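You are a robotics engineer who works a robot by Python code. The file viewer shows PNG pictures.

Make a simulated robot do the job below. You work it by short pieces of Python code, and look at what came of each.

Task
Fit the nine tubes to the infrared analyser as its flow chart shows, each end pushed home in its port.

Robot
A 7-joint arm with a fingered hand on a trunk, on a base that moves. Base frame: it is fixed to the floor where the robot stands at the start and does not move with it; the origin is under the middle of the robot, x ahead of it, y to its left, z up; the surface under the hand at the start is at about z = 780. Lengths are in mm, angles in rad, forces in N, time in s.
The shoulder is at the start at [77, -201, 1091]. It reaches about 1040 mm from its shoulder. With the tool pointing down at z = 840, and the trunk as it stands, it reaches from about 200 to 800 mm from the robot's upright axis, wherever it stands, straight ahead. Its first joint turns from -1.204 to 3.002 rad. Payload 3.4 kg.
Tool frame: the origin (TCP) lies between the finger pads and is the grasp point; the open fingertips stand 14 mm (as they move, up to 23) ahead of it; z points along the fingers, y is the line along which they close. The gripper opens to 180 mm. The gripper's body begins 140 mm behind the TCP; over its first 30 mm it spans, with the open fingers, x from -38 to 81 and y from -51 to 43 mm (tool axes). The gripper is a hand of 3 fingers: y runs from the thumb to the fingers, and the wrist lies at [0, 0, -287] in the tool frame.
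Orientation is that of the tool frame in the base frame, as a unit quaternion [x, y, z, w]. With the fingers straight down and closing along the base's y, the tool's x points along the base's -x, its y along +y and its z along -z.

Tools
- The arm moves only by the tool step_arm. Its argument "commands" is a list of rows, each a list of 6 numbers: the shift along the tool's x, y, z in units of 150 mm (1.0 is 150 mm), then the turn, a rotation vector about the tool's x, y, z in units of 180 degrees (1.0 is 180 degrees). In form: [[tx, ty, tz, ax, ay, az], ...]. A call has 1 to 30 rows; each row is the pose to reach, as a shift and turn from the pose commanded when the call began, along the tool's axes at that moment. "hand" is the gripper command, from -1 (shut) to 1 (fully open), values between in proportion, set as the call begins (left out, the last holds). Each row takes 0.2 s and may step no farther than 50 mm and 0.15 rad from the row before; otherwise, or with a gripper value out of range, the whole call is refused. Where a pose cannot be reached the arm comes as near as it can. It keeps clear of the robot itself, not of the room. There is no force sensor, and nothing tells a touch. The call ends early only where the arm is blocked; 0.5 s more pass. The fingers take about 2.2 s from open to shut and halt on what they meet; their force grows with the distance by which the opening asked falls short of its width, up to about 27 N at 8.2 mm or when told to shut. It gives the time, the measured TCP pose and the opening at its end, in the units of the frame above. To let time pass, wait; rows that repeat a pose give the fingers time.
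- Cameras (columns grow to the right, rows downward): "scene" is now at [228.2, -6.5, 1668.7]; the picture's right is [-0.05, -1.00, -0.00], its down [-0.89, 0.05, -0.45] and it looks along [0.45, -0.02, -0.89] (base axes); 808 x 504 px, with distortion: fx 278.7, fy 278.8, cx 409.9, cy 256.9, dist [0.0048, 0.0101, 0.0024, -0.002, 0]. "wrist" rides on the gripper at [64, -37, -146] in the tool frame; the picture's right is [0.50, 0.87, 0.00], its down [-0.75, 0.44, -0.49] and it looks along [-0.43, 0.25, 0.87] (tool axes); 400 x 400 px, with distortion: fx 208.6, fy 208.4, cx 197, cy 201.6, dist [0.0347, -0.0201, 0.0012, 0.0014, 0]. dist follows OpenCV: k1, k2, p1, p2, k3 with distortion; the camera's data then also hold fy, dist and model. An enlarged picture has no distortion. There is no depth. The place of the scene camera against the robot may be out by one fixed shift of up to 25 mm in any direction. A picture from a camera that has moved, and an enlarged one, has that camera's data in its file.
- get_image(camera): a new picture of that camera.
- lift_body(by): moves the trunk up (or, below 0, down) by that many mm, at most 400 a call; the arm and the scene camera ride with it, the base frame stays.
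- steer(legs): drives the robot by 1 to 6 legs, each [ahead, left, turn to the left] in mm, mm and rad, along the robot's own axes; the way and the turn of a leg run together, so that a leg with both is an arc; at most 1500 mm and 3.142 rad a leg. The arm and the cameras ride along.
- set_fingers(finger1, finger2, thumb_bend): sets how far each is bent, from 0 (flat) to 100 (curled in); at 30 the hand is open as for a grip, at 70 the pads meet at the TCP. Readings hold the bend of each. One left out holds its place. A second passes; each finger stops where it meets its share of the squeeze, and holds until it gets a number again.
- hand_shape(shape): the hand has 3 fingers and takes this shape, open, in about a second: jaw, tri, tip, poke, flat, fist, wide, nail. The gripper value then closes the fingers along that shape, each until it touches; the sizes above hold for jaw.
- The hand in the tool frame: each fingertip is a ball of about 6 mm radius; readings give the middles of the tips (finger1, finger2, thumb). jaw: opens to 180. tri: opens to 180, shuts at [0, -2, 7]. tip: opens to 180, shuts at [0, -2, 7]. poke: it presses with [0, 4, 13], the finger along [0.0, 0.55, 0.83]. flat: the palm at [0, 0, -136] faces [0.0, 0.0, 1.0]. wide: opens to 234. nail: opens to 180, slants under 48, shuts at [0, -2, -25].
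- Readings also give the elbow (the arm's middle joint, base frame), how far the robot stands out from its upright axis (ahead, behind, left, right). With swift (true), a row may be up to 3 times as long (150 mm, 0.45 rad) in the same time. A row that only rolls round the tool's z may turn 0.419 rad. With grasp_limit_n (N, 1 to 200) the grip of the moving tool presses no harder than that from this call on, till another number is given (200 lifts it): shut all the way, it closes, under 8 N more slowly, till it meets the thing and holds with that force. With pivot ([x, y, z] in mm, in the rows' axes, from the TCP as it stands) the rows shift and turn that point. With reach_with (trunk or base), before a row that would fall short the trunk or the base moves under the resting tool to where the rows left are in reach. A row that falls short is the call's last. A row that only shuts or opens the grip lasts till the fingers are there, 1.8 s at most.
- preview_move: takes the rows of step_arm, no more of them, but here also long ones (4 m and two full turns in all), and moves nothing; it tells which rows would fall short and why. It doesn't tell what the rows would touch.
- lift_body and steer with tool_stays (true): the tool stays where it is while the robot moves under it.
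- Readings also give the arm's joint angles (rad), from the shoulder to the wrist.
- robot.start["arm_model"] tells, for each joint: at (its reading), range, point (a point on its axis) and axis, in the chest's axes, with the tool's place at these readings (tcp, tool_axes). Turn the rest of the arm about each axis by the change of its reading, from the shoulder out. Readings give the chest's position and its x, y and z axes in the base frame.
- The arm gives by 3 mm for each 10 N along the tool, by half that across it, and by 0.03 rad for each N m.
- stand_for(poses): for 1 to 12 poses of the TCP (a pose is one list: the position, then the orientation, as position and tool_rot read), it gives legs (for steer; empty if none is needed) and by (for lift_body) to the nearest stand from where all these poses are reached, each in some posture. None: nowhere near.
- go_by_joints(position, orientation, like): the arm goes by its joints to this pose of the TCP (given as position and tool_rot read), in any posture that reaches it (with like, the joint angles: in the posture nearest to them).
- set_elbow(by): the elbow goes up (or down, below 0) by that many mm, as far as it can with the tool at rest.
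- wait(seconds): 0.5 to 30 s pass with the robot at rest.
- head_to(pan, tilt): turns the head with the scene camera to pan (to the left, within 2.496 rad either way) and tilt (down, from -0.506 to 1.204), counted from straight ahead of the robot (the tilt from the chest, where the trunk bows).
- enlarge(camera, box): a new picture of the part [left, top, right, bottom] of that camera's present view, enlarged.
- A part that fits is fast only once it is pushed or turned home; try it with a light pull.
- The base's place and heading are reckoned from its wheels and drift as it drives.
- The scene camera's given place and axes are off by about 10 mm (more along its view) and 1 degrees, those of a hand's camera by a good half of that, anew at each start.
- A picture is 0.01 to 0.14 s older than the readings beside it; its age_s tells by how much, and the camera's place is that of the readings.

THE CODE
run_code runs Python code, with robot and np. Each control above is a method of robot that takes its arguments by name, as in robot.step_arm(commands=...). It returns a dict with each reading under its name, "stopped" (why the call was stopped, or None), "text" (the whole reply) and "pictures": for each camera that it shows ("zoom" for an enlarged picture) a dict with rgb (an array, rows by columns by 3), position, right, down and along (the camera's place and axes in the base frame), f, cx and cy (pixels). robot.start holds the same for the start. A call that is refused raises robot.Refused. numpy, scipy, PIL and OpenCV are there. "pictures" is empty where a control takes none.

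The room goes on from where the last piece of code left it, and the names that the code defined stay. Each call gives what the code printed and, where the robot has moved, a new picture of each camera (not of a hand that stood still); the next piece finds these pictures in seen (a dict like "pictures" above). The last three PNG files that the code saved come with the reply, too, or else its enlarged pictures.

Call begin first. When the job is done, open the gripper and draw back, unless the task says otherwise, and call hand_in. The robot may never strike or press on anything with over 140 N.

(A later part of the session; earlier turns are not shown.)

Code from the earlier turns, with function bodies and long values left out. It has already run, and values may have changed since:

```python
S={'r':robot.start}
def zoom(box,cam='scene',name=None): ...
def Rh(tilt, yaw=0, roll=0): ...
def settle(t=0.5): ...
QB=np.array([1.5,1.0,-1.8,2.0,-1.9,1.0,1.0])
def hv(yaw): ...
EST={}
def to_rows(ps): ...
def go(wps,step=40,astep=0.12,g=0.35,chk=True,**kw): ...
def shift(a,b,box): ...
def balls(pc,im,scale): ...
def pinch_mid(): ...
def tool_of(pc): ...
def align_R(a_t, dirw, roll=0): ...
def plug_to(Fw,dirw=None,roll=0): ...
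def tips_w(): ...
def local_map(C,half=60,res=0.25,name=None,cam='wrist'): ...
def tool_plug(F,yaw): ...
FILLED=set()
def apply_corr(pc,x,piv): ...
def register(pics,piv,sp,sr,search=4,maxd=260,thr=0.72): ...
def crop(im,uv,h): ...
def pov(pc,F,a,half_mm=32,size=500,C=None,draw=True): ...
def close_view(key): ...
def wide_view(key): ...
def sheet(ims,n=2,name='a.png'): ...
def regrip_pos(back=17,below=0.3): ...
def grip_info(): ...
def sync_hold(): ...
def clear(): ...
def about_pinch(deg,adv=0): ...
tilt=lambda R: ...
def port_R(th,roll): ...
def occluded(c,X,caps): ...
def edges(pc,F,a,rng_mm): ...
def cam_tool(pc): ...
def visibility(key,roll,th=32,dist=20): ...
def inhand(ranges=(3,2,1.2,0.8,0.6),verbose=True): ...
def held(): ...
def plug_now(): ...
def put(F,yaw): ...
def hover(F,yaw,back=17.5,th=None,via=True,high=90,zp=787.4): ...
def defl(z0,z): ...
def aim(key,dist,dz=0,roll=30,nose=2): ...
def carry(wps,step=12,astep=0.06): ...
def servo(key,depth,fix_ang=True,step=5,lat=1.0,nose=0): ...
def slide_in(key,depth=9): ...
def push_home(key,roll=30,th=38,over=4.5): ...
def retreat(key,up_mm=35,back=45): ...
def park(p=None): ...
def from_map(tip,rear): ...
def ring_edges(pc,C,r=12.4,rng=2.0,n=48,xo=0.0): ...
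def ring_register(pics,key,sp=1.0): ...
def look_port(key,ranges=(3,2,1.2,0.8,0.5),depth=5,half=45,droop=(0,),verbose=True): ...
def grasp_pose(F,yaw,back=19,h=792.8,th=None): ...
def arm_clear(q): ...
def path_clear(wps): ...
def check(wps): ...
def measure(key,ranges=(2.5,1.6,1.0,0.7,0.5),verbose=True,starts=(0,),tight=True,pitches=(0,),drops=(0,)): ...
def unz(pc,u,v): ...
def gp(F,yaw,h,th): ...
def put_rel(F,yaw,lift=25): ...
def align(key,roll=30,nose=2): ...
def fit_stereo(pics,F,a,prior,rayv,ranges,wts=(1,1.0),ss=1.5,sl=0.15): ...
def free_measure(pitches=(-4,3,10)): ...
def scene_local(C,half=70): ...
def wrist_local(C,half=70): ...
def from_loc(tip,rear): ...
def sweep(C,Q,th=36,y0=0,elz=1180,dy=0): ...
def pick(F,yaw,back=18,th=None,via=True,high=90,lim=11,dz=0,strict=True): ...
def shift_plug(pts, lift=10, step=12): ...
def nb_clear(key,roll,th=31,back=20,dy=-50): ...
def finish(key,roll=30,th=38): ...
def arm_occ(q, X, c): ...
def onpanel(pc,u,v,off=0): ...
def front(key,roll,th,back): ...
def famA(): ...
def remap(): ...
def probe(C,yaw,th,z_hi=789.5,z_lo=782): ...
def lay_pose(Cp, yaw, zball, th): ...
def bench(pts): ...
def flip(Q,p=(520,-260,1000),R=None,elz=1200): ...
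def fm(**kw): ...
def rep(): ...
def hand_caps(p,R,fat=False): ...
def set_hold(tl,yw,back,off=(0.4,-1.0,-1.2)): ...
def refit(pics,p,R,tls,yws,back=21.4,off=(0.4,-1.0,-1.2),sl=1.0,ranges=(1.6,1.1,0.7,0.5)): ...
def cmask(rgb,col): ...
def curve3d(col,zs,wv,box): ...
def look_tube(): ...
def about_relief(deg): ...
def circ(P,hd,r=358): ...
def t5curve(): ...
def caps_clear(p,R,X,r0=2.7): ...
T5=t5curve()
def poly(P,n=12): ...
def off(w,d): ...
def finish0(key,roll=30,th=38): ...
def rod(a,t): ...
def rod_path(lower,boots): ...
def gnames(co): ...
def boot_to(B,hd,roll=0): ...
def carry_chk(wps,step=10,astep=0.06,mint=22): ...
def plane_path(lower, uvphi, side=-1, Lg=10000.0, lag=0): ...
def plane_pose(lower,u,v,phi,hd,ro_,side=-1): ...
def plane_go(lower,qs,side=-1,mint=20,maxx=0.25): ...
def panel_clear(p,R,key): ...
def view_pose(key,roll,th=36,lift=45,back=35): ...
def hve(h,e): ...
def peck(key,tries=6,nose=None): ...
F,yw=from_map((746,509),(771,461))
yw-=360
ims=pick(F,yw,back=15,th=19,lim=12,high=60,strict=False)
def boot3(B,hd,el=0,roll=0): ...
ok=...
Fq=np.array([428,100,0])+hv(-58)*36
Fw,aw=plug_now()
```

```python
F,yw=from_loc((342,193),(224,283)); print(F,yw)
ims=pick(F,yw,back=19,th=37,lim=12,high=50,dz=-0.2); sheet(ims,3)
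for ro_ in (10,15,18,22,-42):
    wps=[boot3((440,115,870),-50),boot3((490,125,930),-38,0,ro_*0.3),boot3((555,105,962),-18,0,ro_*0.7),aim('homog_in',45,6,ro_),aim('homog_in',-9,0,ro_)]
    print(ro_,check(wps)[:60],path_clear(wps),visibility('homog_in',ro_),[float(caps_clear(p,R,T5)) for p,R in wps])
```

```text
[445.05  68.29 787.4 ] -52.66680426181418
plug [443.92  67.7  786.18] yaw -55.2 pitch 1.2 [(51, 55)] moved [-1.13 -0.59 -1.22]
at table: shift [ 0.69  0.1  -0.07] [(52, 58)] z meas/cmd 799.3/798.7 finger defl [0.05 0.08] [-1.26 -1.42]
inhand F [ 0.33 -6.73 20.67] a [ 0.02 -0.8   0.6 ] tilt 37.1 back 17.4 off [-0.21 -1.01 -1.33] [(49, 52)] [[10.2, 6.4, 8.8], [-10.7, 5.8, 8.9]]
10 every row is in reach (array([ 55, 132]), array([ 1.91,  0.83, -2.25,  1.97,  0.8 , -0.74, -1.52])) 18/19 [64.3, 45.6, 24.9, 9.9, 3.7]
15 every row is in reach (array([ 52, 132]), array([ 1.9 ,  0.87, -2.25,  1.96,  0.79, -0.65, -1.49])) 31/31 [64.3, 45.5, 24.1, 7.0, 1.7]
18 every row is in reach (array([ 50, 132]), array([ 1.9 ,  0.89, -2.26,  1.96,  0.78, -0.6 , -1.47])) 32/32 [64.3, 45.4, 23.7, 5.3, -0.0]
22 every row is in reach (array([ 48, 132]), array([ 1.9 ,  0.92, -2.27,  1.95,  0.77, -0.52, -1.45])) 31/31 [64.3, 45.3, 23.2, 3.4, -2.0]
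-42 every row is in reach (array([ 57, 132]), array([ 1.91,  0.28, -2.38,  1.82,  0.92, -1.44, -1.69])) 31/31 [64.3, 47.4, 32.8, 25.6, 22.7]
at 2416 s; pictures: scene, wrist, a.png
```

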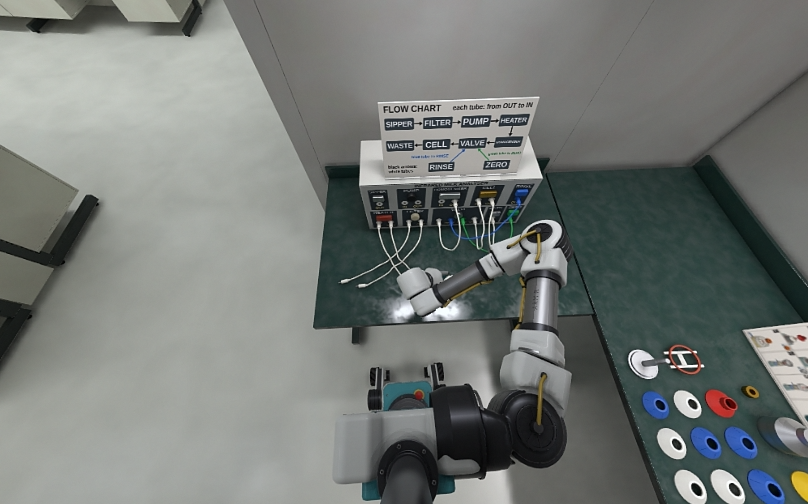

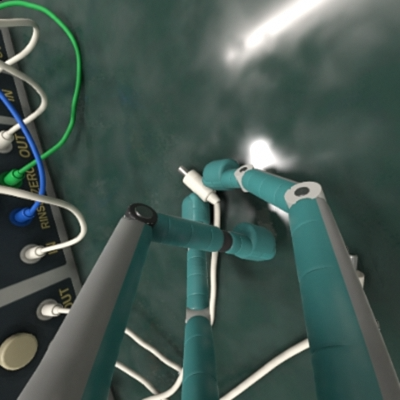

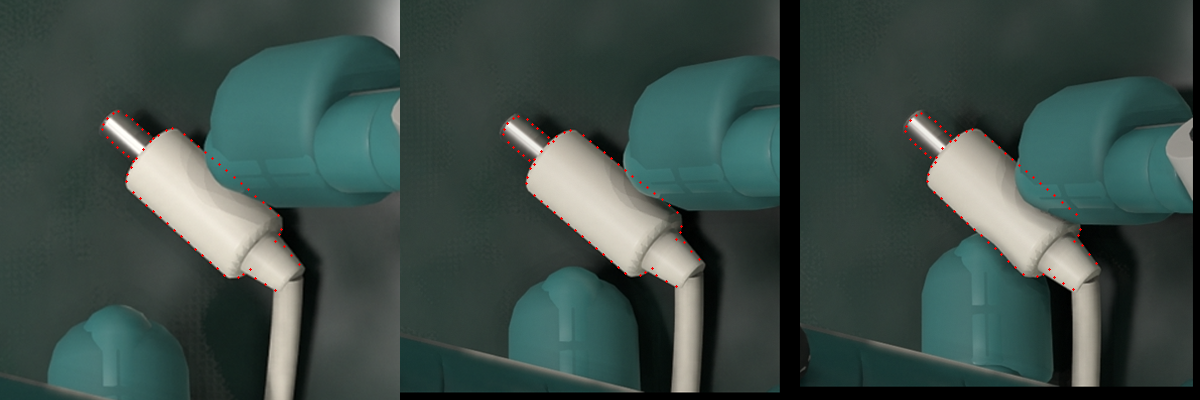

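```python
ro=17
if carry_chk([boot3((440,115,870),-50),boot3((490,125,930),-38,0,5),boot3((555,105,962),-18,0,12),aim('homog_in',45,6,ro)]):
    ims=align('homog_in',ro); sheet(ims,1,'b.png')
```

```text
inhand F [ 0.6  -6.67 20.97] a [ 0.06 -0.8   0.6 ] tilt 36.6 back 17.5 off [ 0.12 -1.24 -1.68] [(48, 51)] [[10.2, 6.4, 8.8], [-10.7, 5.8, 8.9]]
inhand F [ 0.68 -6.63 20.87] a [ 0.06 -0.8   0.6 ] tilt 36.7 back 17.4 off [ 0.03 -1.21 -1.62] [(47, 51)] [[10.2, 6.4, 8.8], [-10.7, 5.8, 8.9]]
inhand F [ 0.99 -6.95 20.08] a [ 0.06 -0.83  0.56] tilt 34.0 back 17.1 off [-0.13 -1.11 -1.63] [(54, 55)] [[10.2, 6.4, 8.8], [-10.7, 5.8, 8.9]]
inhand F [ 1.21 -6.77 20.13] a [ 0.08 -0.82  0.56] tilt 34.2 back 17.0 off [-0.15 -1.18 -1.7 ] [(48, 52)] [[10.2, 6.4, 8.8], [-10.7, 5.8, 8.9]]
tip [-21.99   0.87  -1.31] ang [0.76 0.92] [(53, 53), (43, 45)] tilt 36/36 back 17.3 s 0.4 off [-0.2  -1.14 -1.57] | 1 ports  | 3 ports 
tip [-7.39 -0.24 -0.59] ang [-0.72  2.45] [(53, 53), (42, 44)] tilt 37/35 back 17.3 s 1.3 off [-0.02 -1.34 -1.93] | ring 72  | 3 ports
at 2430 s; pictures: scene, wrist, a.png, b.png
```

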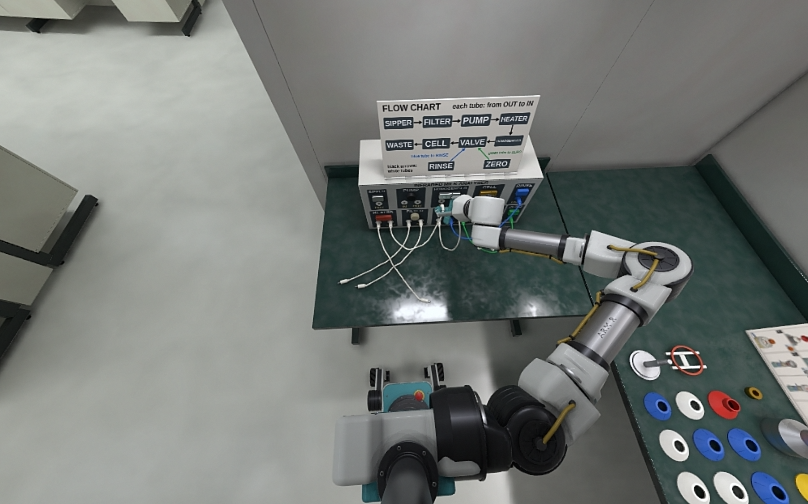

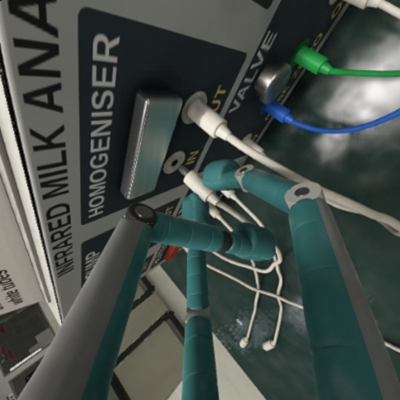

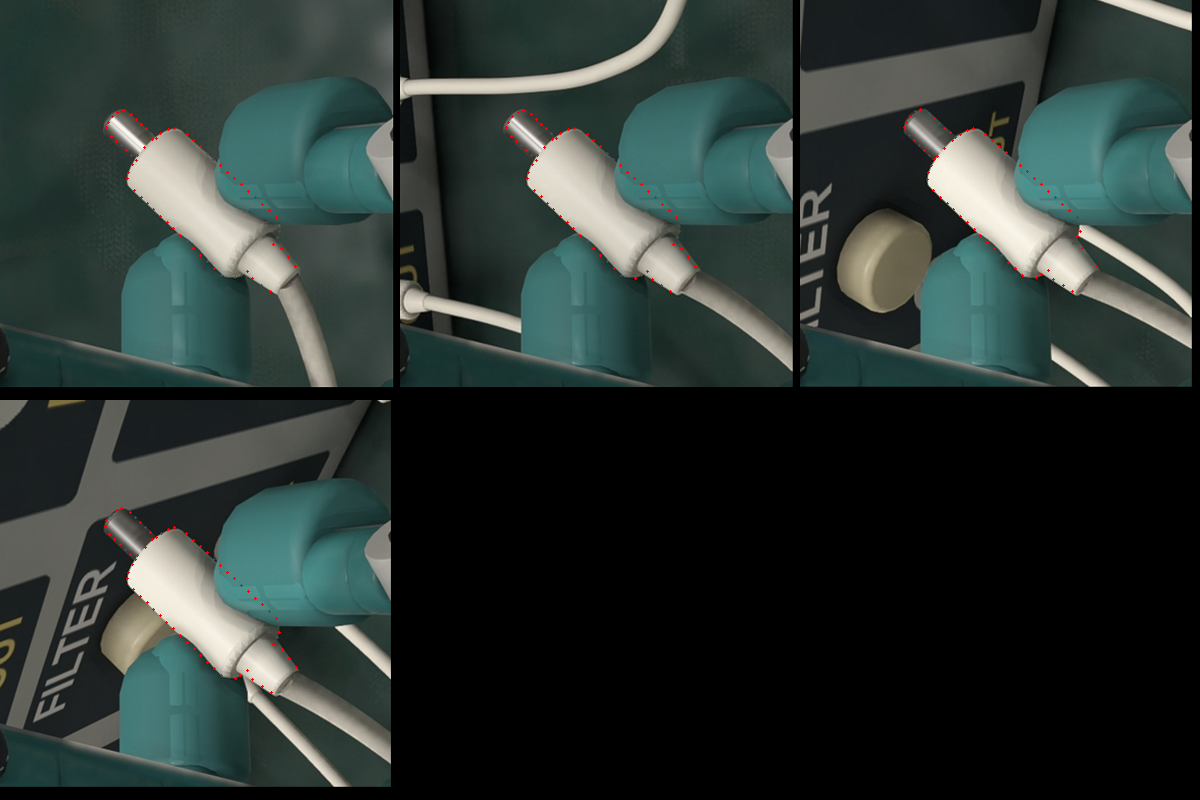

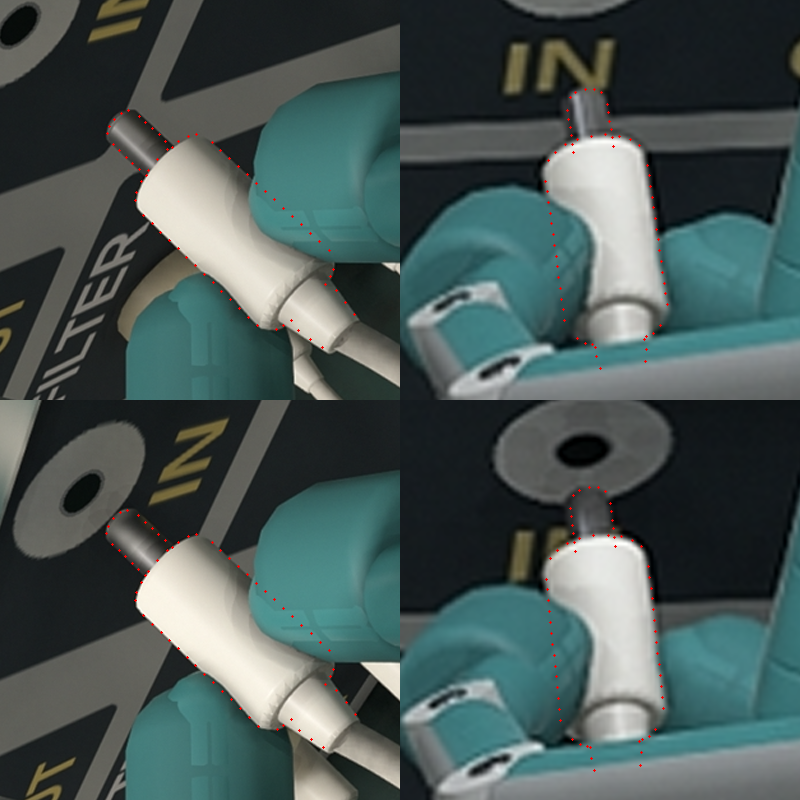

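```python
finish0('homog_in',16,36)
```

```text
tip [-3.99  0.69 -0.35] ang [-0.18  2.05] [(52, 52), (34, 41)] tilt 37/35 back 17.3 s 0.9 off [ 0.06 -1.53 -2.18] | ring 66  | ring 67 
tip [-0.82  0.57  0.32] ang [0.08 1.61] [(51, 52), (37, 42)] tilt 37/36 back 17.4 s 0.7 off [ 0.03 -1.52 -2.12] | ring 65  | ring 62 
tip [-1.78 -0.45 -0.04] ang [-0.15  1.88] [(51, 51), (32, 39)] tilt 37/35 back 17.4 s 0.4 off [ 0.11 -1.66 -2.34] | ring 66  | ring 64 
tip [ 1.34 -0.46  0.36] ang [0.61 1.61] [(43, 44), (32, 35)] tilt 37/36 back 17.5 s -0.0 off [ 0.3  -1.82 -2.55] | ring 60  | ring 60 
ENTERED
gap 2.48 F off [-0.   -0.17] ang [-0.28  2.6 ] [(38, 38), (26, 26)] | ring 46 [-0.04 -0.21 -0.4 ] | ring 52 [-0.32  0
   back 17.6 off [ 0.39 -1.88 -2.76] [[10.2, 6.4, 8.8], [-10.7, 5.8, 8.9]]
gap 3.98 F off [ 0.02 -0.66] ang [0.35 5.51] [(50, 50), (37, 37)] | ring 45 [-0.1  -0.22 -0.37] | ring 59 [-2.11  0
gap 3.99 F off [-0.   -0.66] ang [0.3  5.49] [(49, 49), (34, 34)] | ring 49 [-1.17  0.07 -0.49] | ring 59 [-1.79  0
regrip corr [ 0.53 -0.23 -0.14]
gap 0.53 F off [-0.29 -0.14] ang [1.91 2.81] [(39, 40), (27, 28)] | ring 48 [ 0.46  0.15 -0.33] | ring 60 [-1.41  0
   back 19.3 off [0.22 0.57 0.88] [[10.3, 3.7, 8.7], [-10.5, 5.3, 8.8]]
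gap 0.13 F off [-0.04  0.11] ang [-0.15  0.2 ] [(31, 31), (16, 16)] | ring 44 [ 0.21 -0.02  0.24] | ring 58 [-1.5   0
   back 18.0 off [-0.06  0.93  1.31] [[9.8, 7.0, 8.8], [-10.0, 5.8, 9.5]]
   arm give [-2.09 -0.18  1.3 ]
gap 0.15 F off [-0.04  0.09] ang [-0.    0.16] [(36, 36), (28, 28)] | ring 48 [-0.31  0.16 -0.32] | ring 59 [-2.22  0
LATCHED
at 2447 s; pictures: scene, wrist, a.png
```

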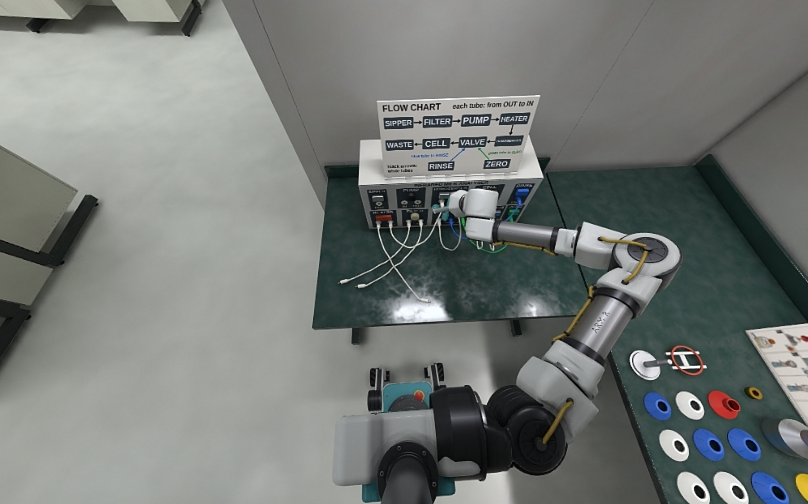

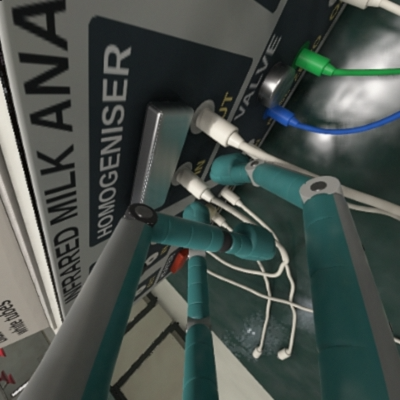

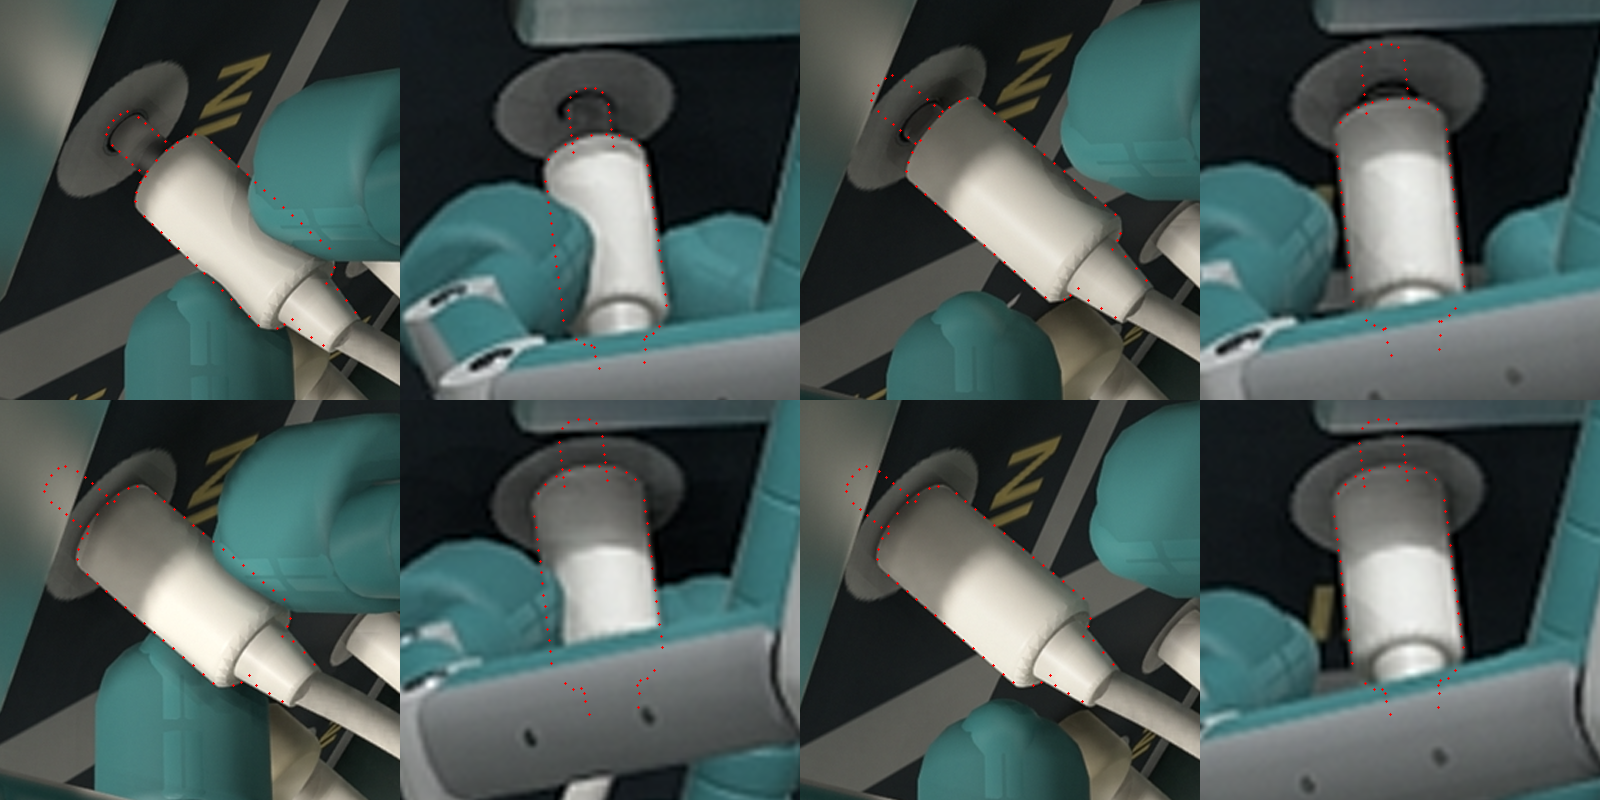

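```python
def lift_out(key):
    FILLED.add(key); p0=EST['p'].copy(); R0=EST['R']
    go([(p0+[-5,1,14],R0,5),(p0+[-14,0,30],R0,8),(p0+[-55,0,60],R0,15)],g=0.5,chk=False)
lift_out('homog_in'); im=remap()
```

```text
at 2456 s; pictures: scene, wrist, a.png
```

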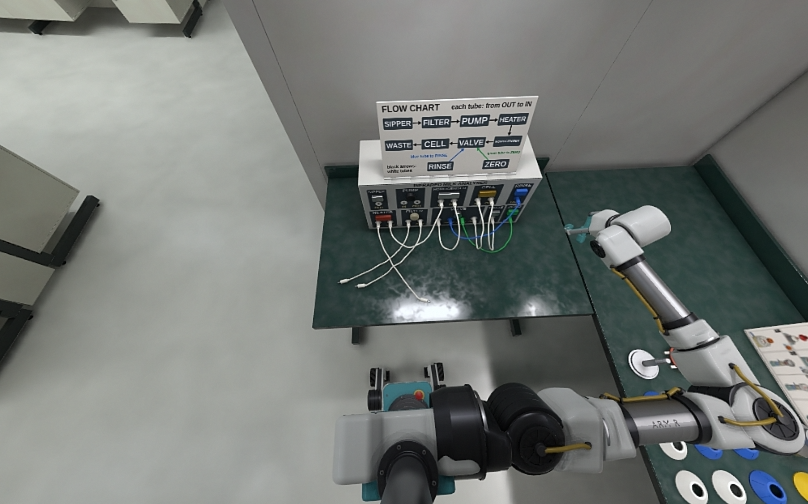

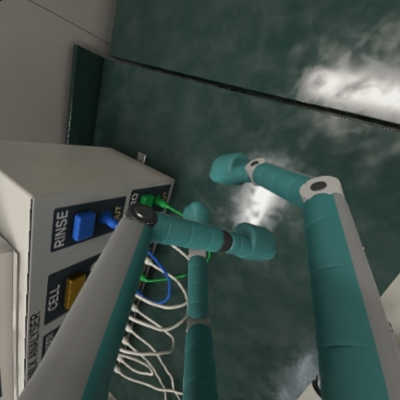

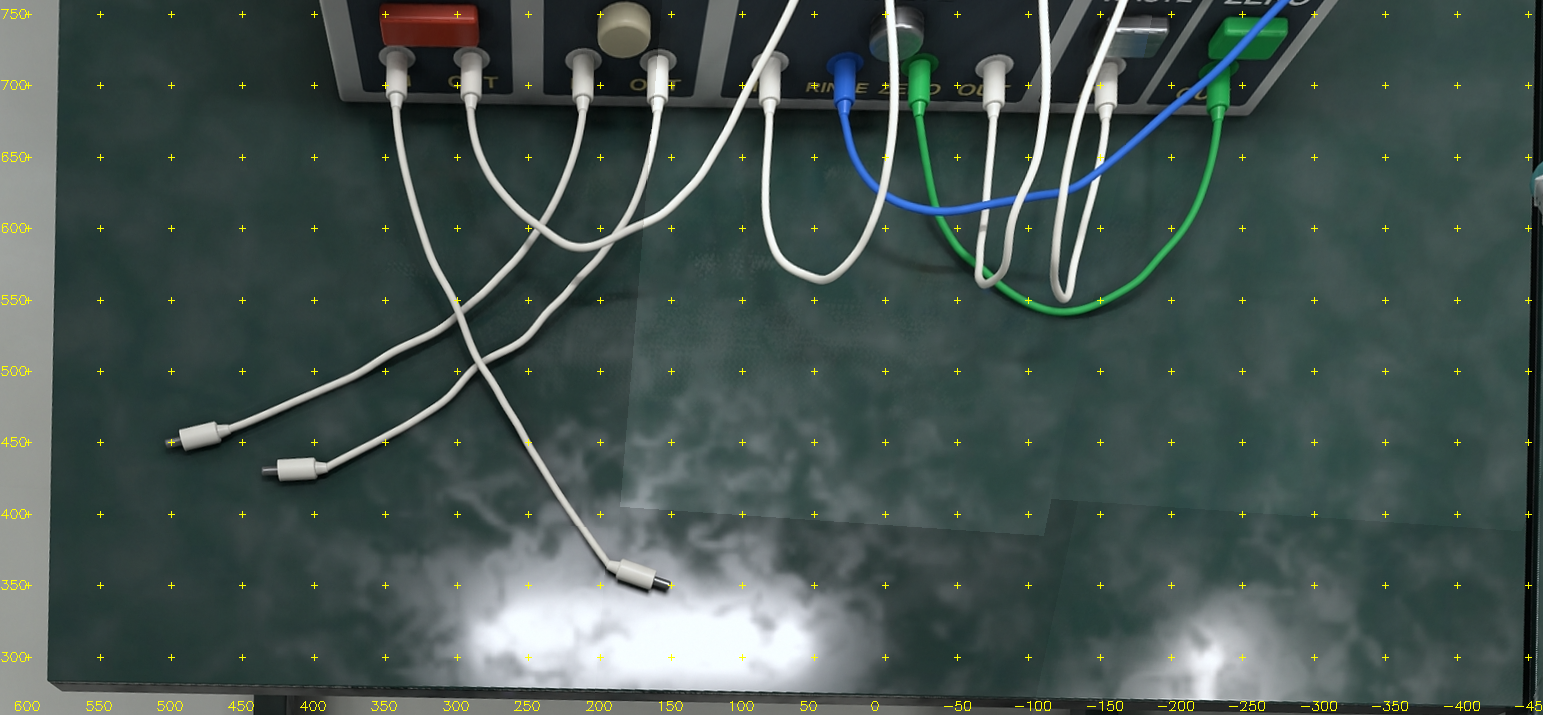

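```python
F,yw=from_map((670,586),(618,569)); print(F,yw)
go([(np.array([440,-100,1020.]),Rh(22,-90)),(np.array([390,120,960.]),Rh(28,-108))],g=0.5); print(S['r']['joint angles'],S['r']['elbow'])
ims=pick(F,yw,back=19,th=37,lim=12,high=60,dz=-0.2); sheet(ims,3)
T4C=poly([(654,286,830),(610,278,828),(570,245,825),(555,205,835),(570,155,865),(605,118,912),(650,87,955),(686,86,955)])
for ro_ in (18,22,26,30):
    wps=[boot3((385,190,850),-100),boot3((430,185,915),-70),boot3((490,185,955),-40,0,ro_*0.3),boot3((555,182,965),-15,0,ro_*0.7),aim('pump_out',45,6,ro_),aim('pump_out',-9,0,ro_)]
    print(ro_,check(wps)[:60],path_clear(wps),visibility('pump_out',ro_),[float(caps_clear(p,R,T4C)) for p,R in wps])
```

```text
[353.42 162.07 787.4 ] -108.10376303450668
[1.902, 0.466, -1.932, 2.101, 1.827, -1.719, 0.297] [327.7, -87.3, 1332.6]
plug [353.48 161.81 786.6 ] yaw -110.2 pitch 1.8 [(50, 51)] moved [ 0.06 -0.26 -0.8 ]
at table: shift [-0.69  0.14 -0.11] [(63, 64)] z meas/cmd 799.4/798.7 finger defl [-1.24 -0.14] [-2.61  6.53]
at table: shift [-0.69  0.14 -0.11] [(63, 64)] z meas/cmd 799.2/799.2 finger defl [ 0.01 -0.01] [ 0.07 -0.04]
inhand F [ 1.48 -8.23 21.91] a [ 0.05 -0.82  0.56] tilt 34.3 back 19.1 off [-0.33 -1.41 -2.04] [(55, 56)] [[10.7, 6.1, 9.5], [-10.3, 6.2, 8.7]]
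18 every row is in reach (array([ 43, 127]), array([ 1.9 ,  0.71, -2.22,  1.93,  0.85, -0.64, -1.4 ])) 30/31 [123.2, 114.5, 98.2, 61.9, 42.3, 30.9]
22 every row is in reach (array([ 40, 127]), array([ 1.89,  0.74, -2.24,  1.93,  0.81, -0.57, -1.37])) 31/31 [123.2, 114.5, 98.5, 61.4, 41.5, 28.4]
26 every row is in reach (array([ 38, 127]), array([ 1.88,  0.77, -2.25,  1.92,  0.77, -0.49, -1.32])) 31/31 [123.2, 114.5, 98.8, 60.9, 40.7, 25.7]
30 every row is in reach (array([ 38, 127]), array([ 1.86,  0.8 , -2.26,  1.91,  0.72, -0.41, -1.26])) 30/30 [123.2, 114.5, 99.0, 60.5, 40.0, 22.9]
at 2474 s; pictures: scene, wrist, a.png
```

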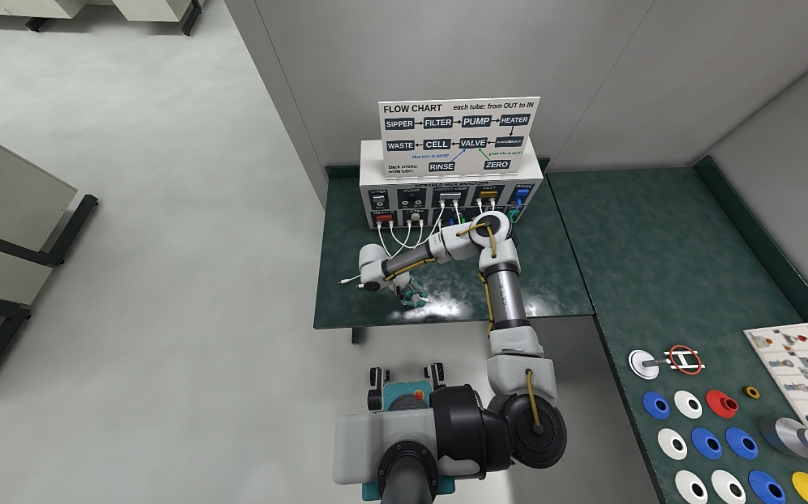

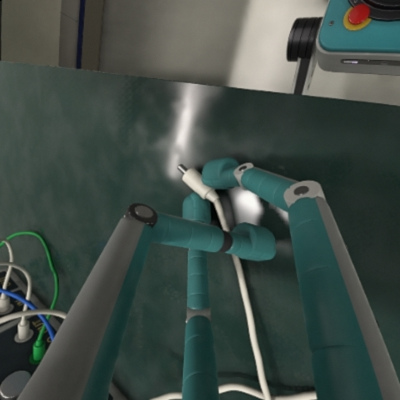

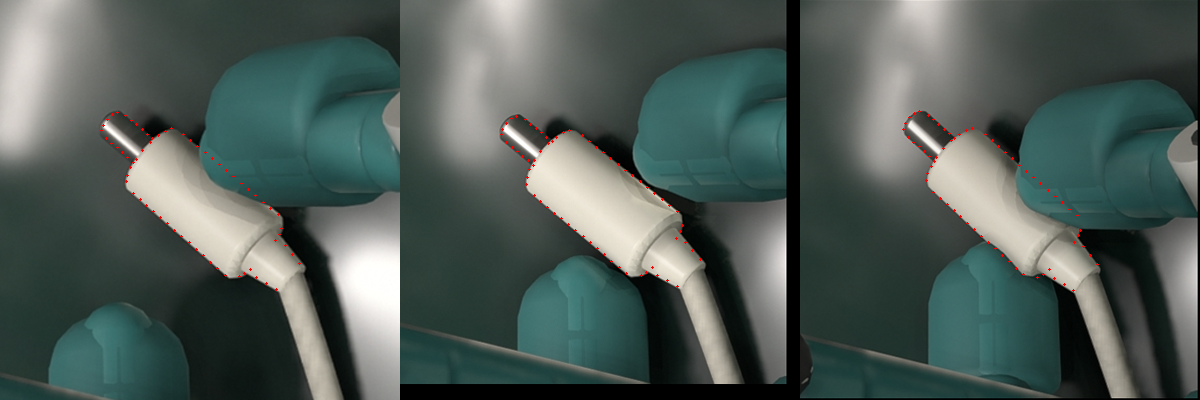

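```python
ro=22
if carry_chk([boot3((385,190,850),-100),boot3((430,185,915),-70),boot3((490,185,955),-40,0,6),boot3((555,182,965),-15,0,15),aim('pump_out',45,6,ro)]):
    ims=align('pump_out',ro); sheet(ims,1,'b.png')
```

```text
inhand F [ 0.96 -7.68 23.26] a [ 0.04 -0.79  0.61] tilt 37.7 back 19.6 off [-0.04 -1.68 -2.17] [(43, 48)] [[10.7, 6.1, 9.5], [-10.3, 6.2, 8.7]]
inhand F [ 0.99 -7.87 22.51] a [ 0.02 -0.81  0.59] tilt 36.1 back 19.2 off [-0.35 -1.52 -2.08] [(46, 54)] [[10.7, 6.1, 9.5], [-10.3, 6.2, 8.7]]
inhand F [ 1.19 -7.83 22.44] a [ 0.04 -0.82  0.57] tilt 34.9 back 19.1 off [-0.22 -1.68 -2.38] [(48, 53)] [[10.7, 6.1, 9.5], [-10.3, 6.2, 8.7]]
inhand F [ 1.07 -7.46 22.23] a [ 0.01 -0.82  0.58] tilt 35.2 back 18.8 off [-0.71 -1.4  -1.97] [(48, 51)] [[10.7, 6.1, 9.5], [-10.3, 7.0, 9.3]]
inhand F [ 1.13 -7.26 22.25] a [ 0.01 -0.82  0.58] tilt 35.4 back 18.7 off [-0.76 -1.44 -2.02] [(48, 51)] [[10.7, 6.1, 9.5], [-10.3, 7.0, 9.3]]
tip [-21.2    1.84  -0.98] ang [-0.21  1.59] [(49, 50), (39, 44)] tilt 37/36 back 19.3 s 1.3 off [-0.43 -1.89 -2.62] | 2 ports  | 3 ports 
tip [-7.75 -0.54  0.32] ang [-0.99  2.09] [(50, 51), (37, 41)] tilt 38/35 back 19.4 s 0.3 off [-0.18 -2.22 -3.12] | ring 68  | 3 ports
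at 2491 s; pictures: scene, wrist, a.png, b.png
```

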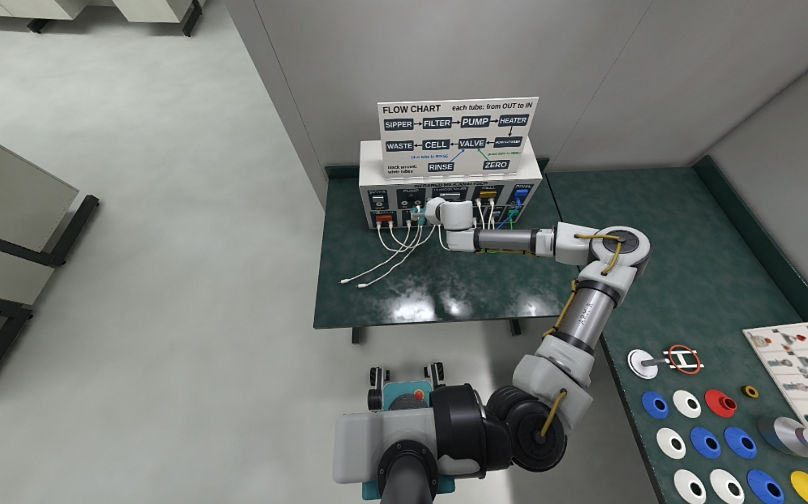

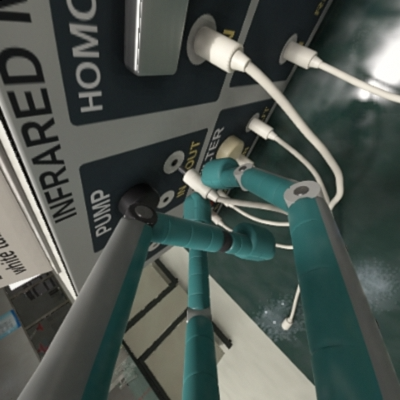

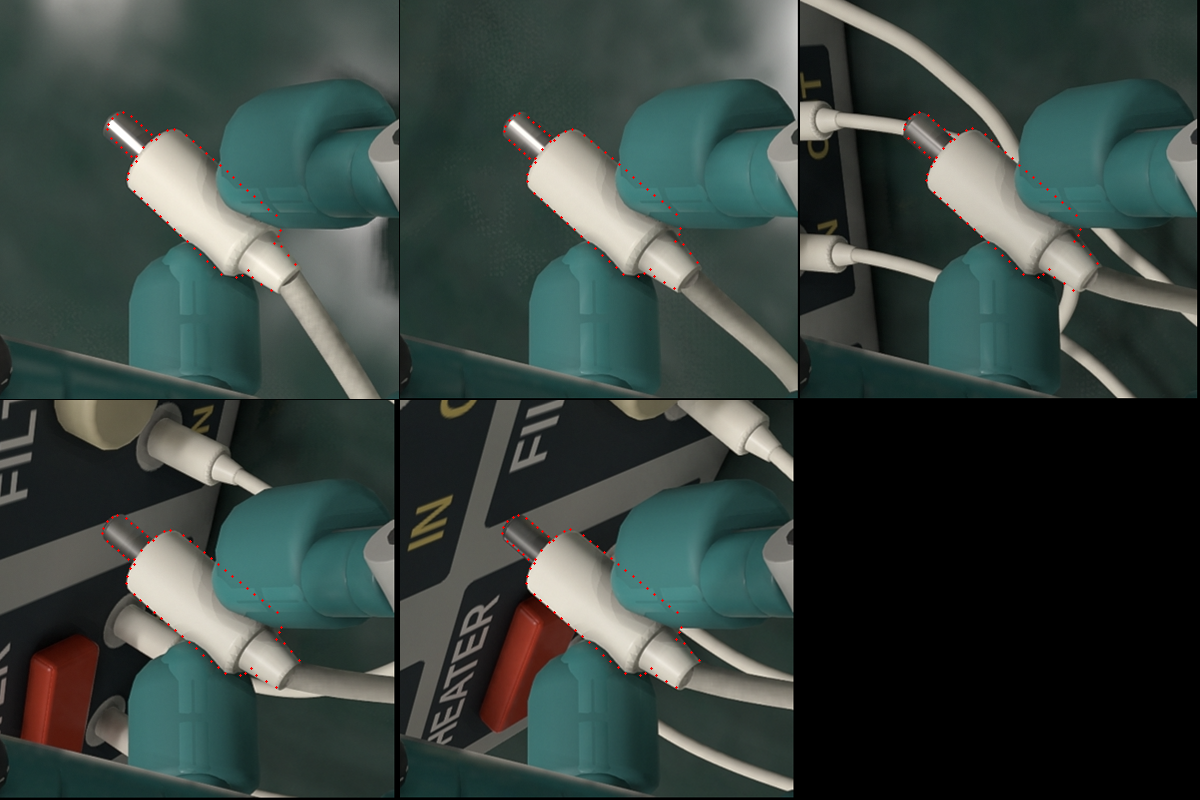

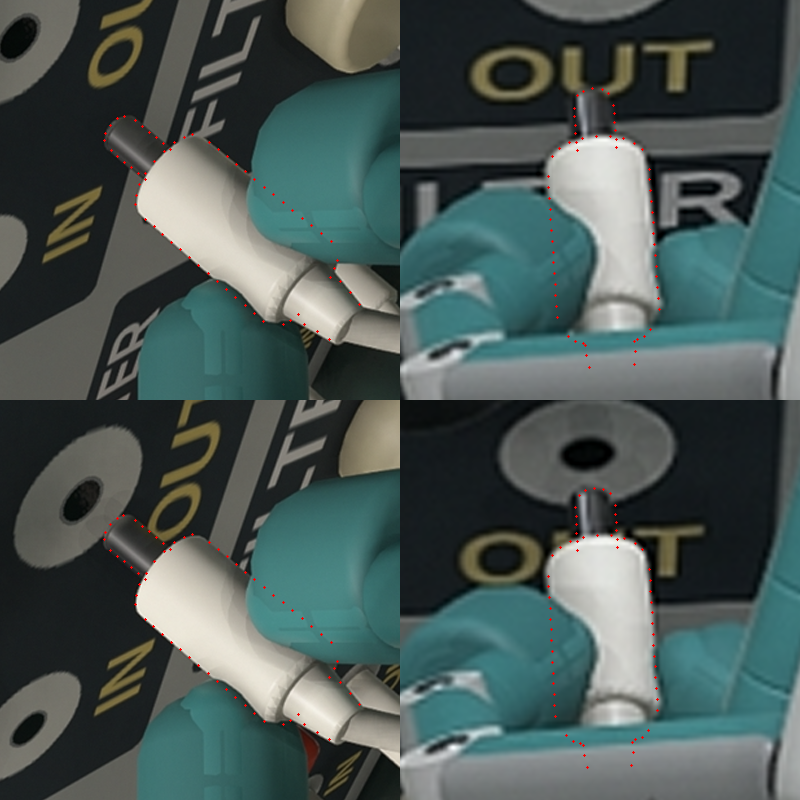

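```python
finish0('pump_out',22,38)
```

```text
tip [-3.29 -0.85  0.11] ang [-0.66  2.51] [(48, 49), (36, 41)] tilt 38/35 back 19.4 s 0.2 off [-0.22 -2.31 -3.27] | ring 66  | 3 ports 
tip [-1.21 -0.11 -0.2 ] ang [-1.05  2.45] [(47, 49), (36, 41)] tilt 38/35 back 19.7 s -0.2 off [ 0.03 -2.61 -3.7 ] | ring 66  | ring 63 
tip [ 1.21 -0.77  0.96] ang [-2.64  4.91] [(42, 44), (32, 35)] tilt 38/32 back 19.6 s -0.7 off [ 0.18 -2.72 -4.31] | ring 66  | ring 60 
ENTERED
gap 2.56 F off [0.1  0.05] ang [-2.43  4.59] [(34, 35), (24, 25)] | ring 58 [0.37 0.56 0.34] | ring 57 [-3.39  0
   back 19.8 off [-0.26 -2.52 -3.94] [[10.7, 6.1, 9.5], [-10.4, 7.0, 7.9]]
gap 3.87 F off [ 0.12 -0.56] ang [-1.48  5.12] [(49, 49), (33, 34)] | ring 58 [0.31 0.57 0.3 ] | ring 60 [-2.5   0
gap 3.92 F off [ 0.13 -0.56] ang [-1.36  5.03] [(49, 49), (37, 37)] | ring 58 [-0.54  1.1  -0.47] | ring 60 [-1.89  0
regrip corr [ 0.27  0.42 -0.7 ]
gap 0.81 F off [-0.04 -0.19] ang [-0.94  4.02] [(39, 39), (29, 30)] | ring 57 [-0.49  1.05 -0.53] | ring 58 [-2.4   0
   back 19.8 off [-0.35  0.01  0.02] [[10.6, 4.4, 8.9], [-11.7, 5.0, 8.5]]
gap 0.04 F off [-0.06  0.09] ang [-0.77  0.66] [(29, 29), (18, 19)] | ring 58 [-0.28 -1.36  0.35] | ring 56 [-2.77  0
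   back 18.2 off [-0.02  0.45  0.61] [[10.0, 6.6, 9.3], [-10.2, 5.9, 9.4]]
   arm give [-2.26 -0.75  1.71]
gap -0.04 F off [0.01 0.03] ang [ 0.1  -0.23] [(38, 38), (30, 32)] | ring 58 [-1.14  0.3  -0.86] | ring 58 [-2.59  0
LATCHED
at 2507 s; pictures: scene, wrist, a.png
```

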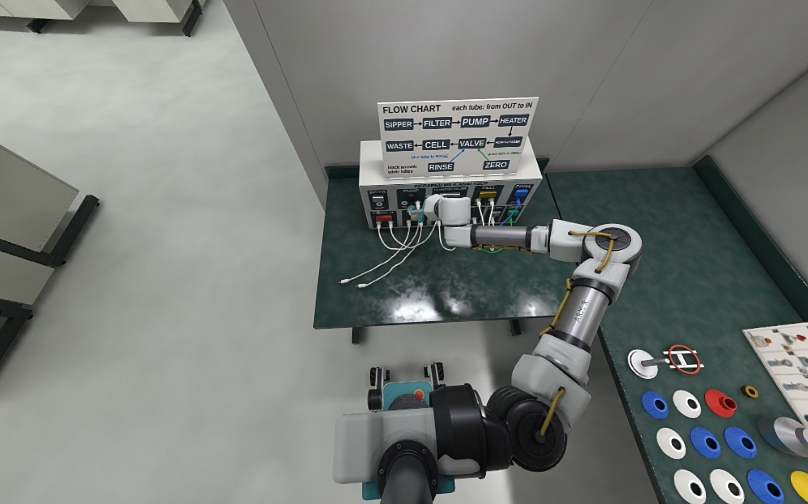

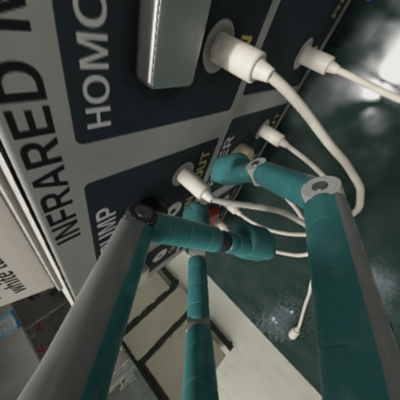

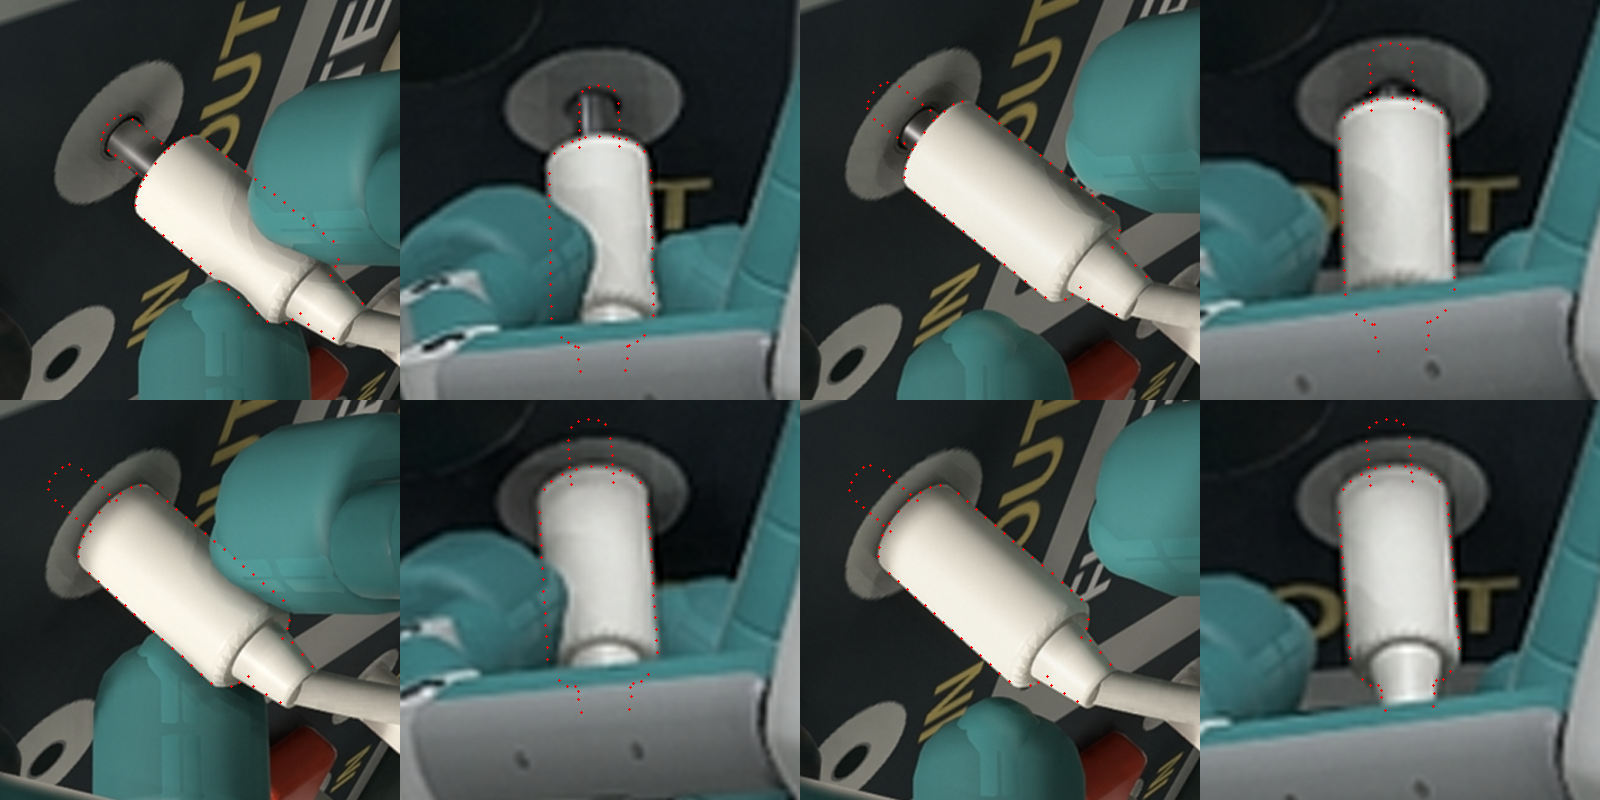

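```python
lift_out('pump_out'); go([(np.array([540,100,1040.]),Rh(30,-10))],g=0.4); flip(QB); im=remap(); z=zoom([310,160,470,330],'scene','b.png')
```

```text
True [ 0.69  1.39 -0.48  1.71 -1.97  1.33  0.58]
t: 2518.5
position: [521.5, -260.3, 999.8]
tool_rot: [-0.554, 0.791, -0.211, 0.148]
grip_width: 50.2
shape: fingers
bend: [64.0, 64.0, 100.0]
fingertips: [[18.6, 10.3, 6.6], [-17.5, 10.3, 8.1], [0.0, 
[1.986, 1.482, -1.869, 1.724, -1.831, 1.204, 0.628] [44.1, -315.9, 1248.5]
at 2523 s; pictures: scene, wrist, a.png, b.png
```

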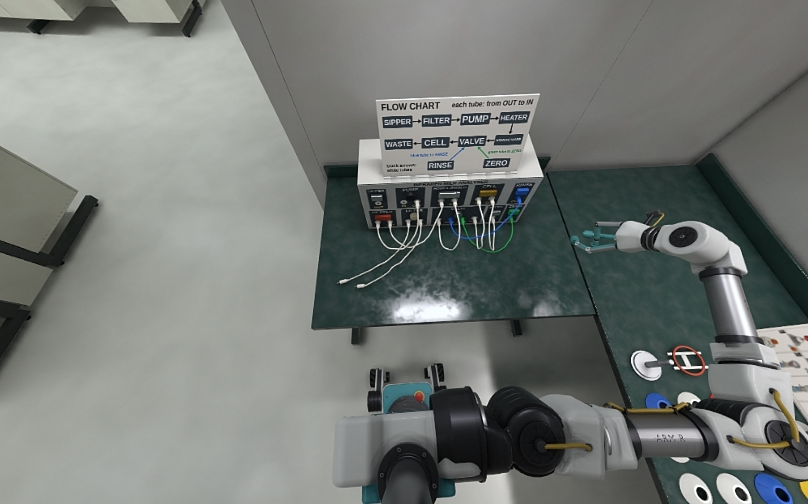

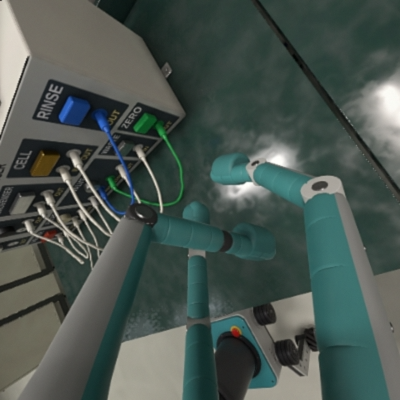

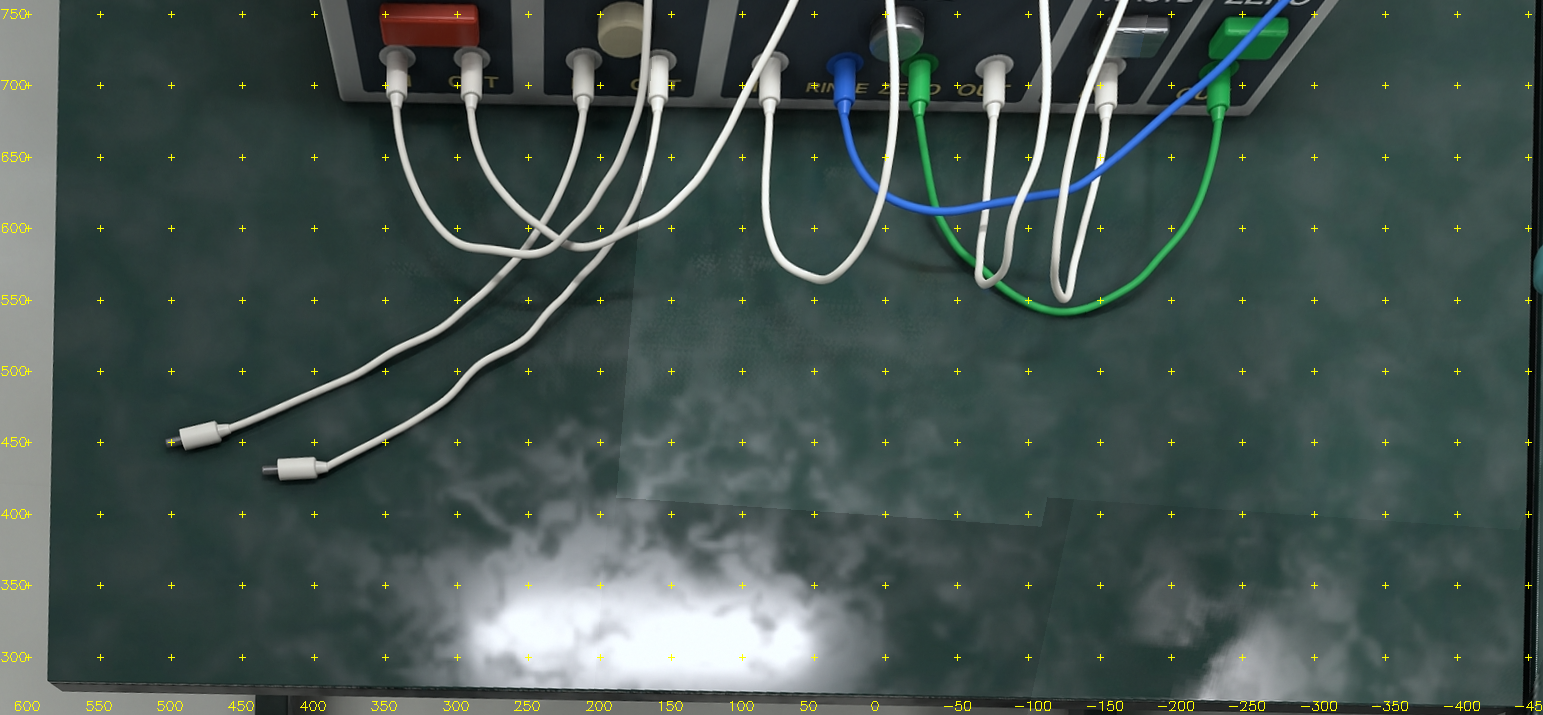

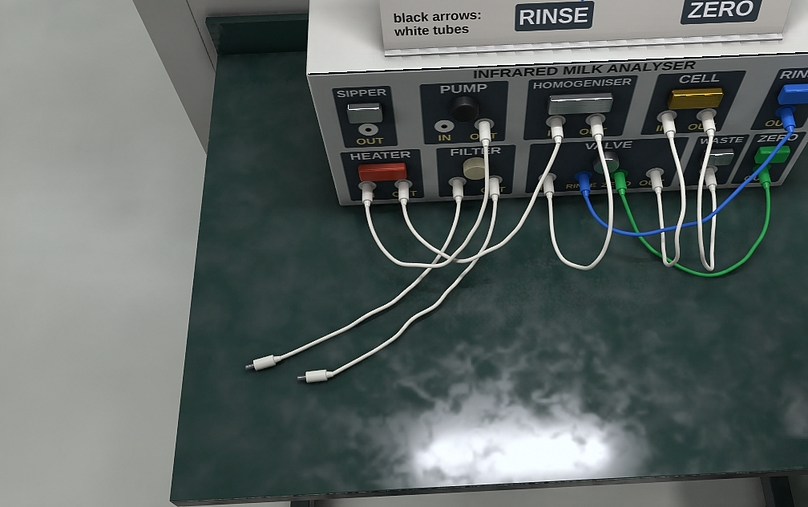

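```python
F,yw=from_map((262,470),(316,468)); print(F,yw)
go([(np.array([420,-50,1030.]),Rh(35,50)),(np.array([410,280,1000.]),Rh(35,82)),(np.array([425,400,900.]),Rh(36,90))],g=0.5); print(S['r']['joint angles'],S['r']['elbow'])
ims=pick(F,yw,back=19,th=37,lim=12,high=60,dz=-0.3); sheet(ims,3)
T3C=poly([(655,336,830),(605,325,825),(560,295,825),(545,250,840),(560,212,872),(600,188,915),(652,177,955),(688,176,955)])
for ro_ in (18,22,26,30):
    wps=[boot3((435,370,850),88),boot3((440,310,920),70),boot3((480,260,962),40,0,ro_*0.3),boot3((550,235,970),12,0,ro_*0.7),aim('pump_in',45,6,ro_),aim('pump_in',-9,0,ro_)]
    print(ro_,check(wps)[:60],path_clear(wps),visibility('pump_in',ro_),[float(caps_clear(p,R,T3C)) for p,R in wps])
```

```text
[431.42 425.19 787.4 ] 92.1210963966615
[1.646, 0.494, -1.932, 1.728, -1.274, 0.653, -0.541] [335.3, -95.9, 1236.9]
plug [432.32 424.14 787.37] yaw 92.6 pitch 2.2 [(53, 55)] moved [ 0.9  -1.05 -0.03]
at table: shift [ 0.82  0.34 -0.26] [(58, 60)] z meas/cmd 798.8/798.6 finger defl [-0.09 -0.04] [-0.01 -0.06]
inhand F [ 1.43 -7.64 21.57] a [ 0.06 -0.81  0.59] tilt 36.0 back 18.4 off [-0.29 -1.24 -1.68] [(51, 53)] [[10.5, 7.4, 9.3], [-10.4, 4.5, 8.9]]
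18 every row is in reach (array([ 44, 135]), array([ 1.91,  0.58, -2.06,  1.6 , -1.89,  0.66,  1.32])) 5/7 [96.7, 114.6, 98.4, 53.7, 21.4, 0.6]
22 every row is in reach (array([ 42, 135]), array([ 1.89,  0.62, -2.06,  1.6 , -1.87,  0.59,  1.33])) 29/30 [96.7, 114.6, 98.0, 53.2, 20.4, -0.6]
26 every row is in reach (array([ 40, 135]), array([ 1.88,  0.65, -2.07,  1.61, -1.86,  0.52,  1.33])) 29/29 [96.7, 114.6, 97.6, 52.7, 19.6, -1.9]
30 every row is in reach (array([ 40, 135]), array([ 1.87,  0.68, -2.08,  1.61, -1.83,  0.44,  1.32])) 29/29 [96.7, 114.6, 97.2, 52.2, 19.0, -3.4]
at 2537 s; pictures: scene, wrist, a.png
```

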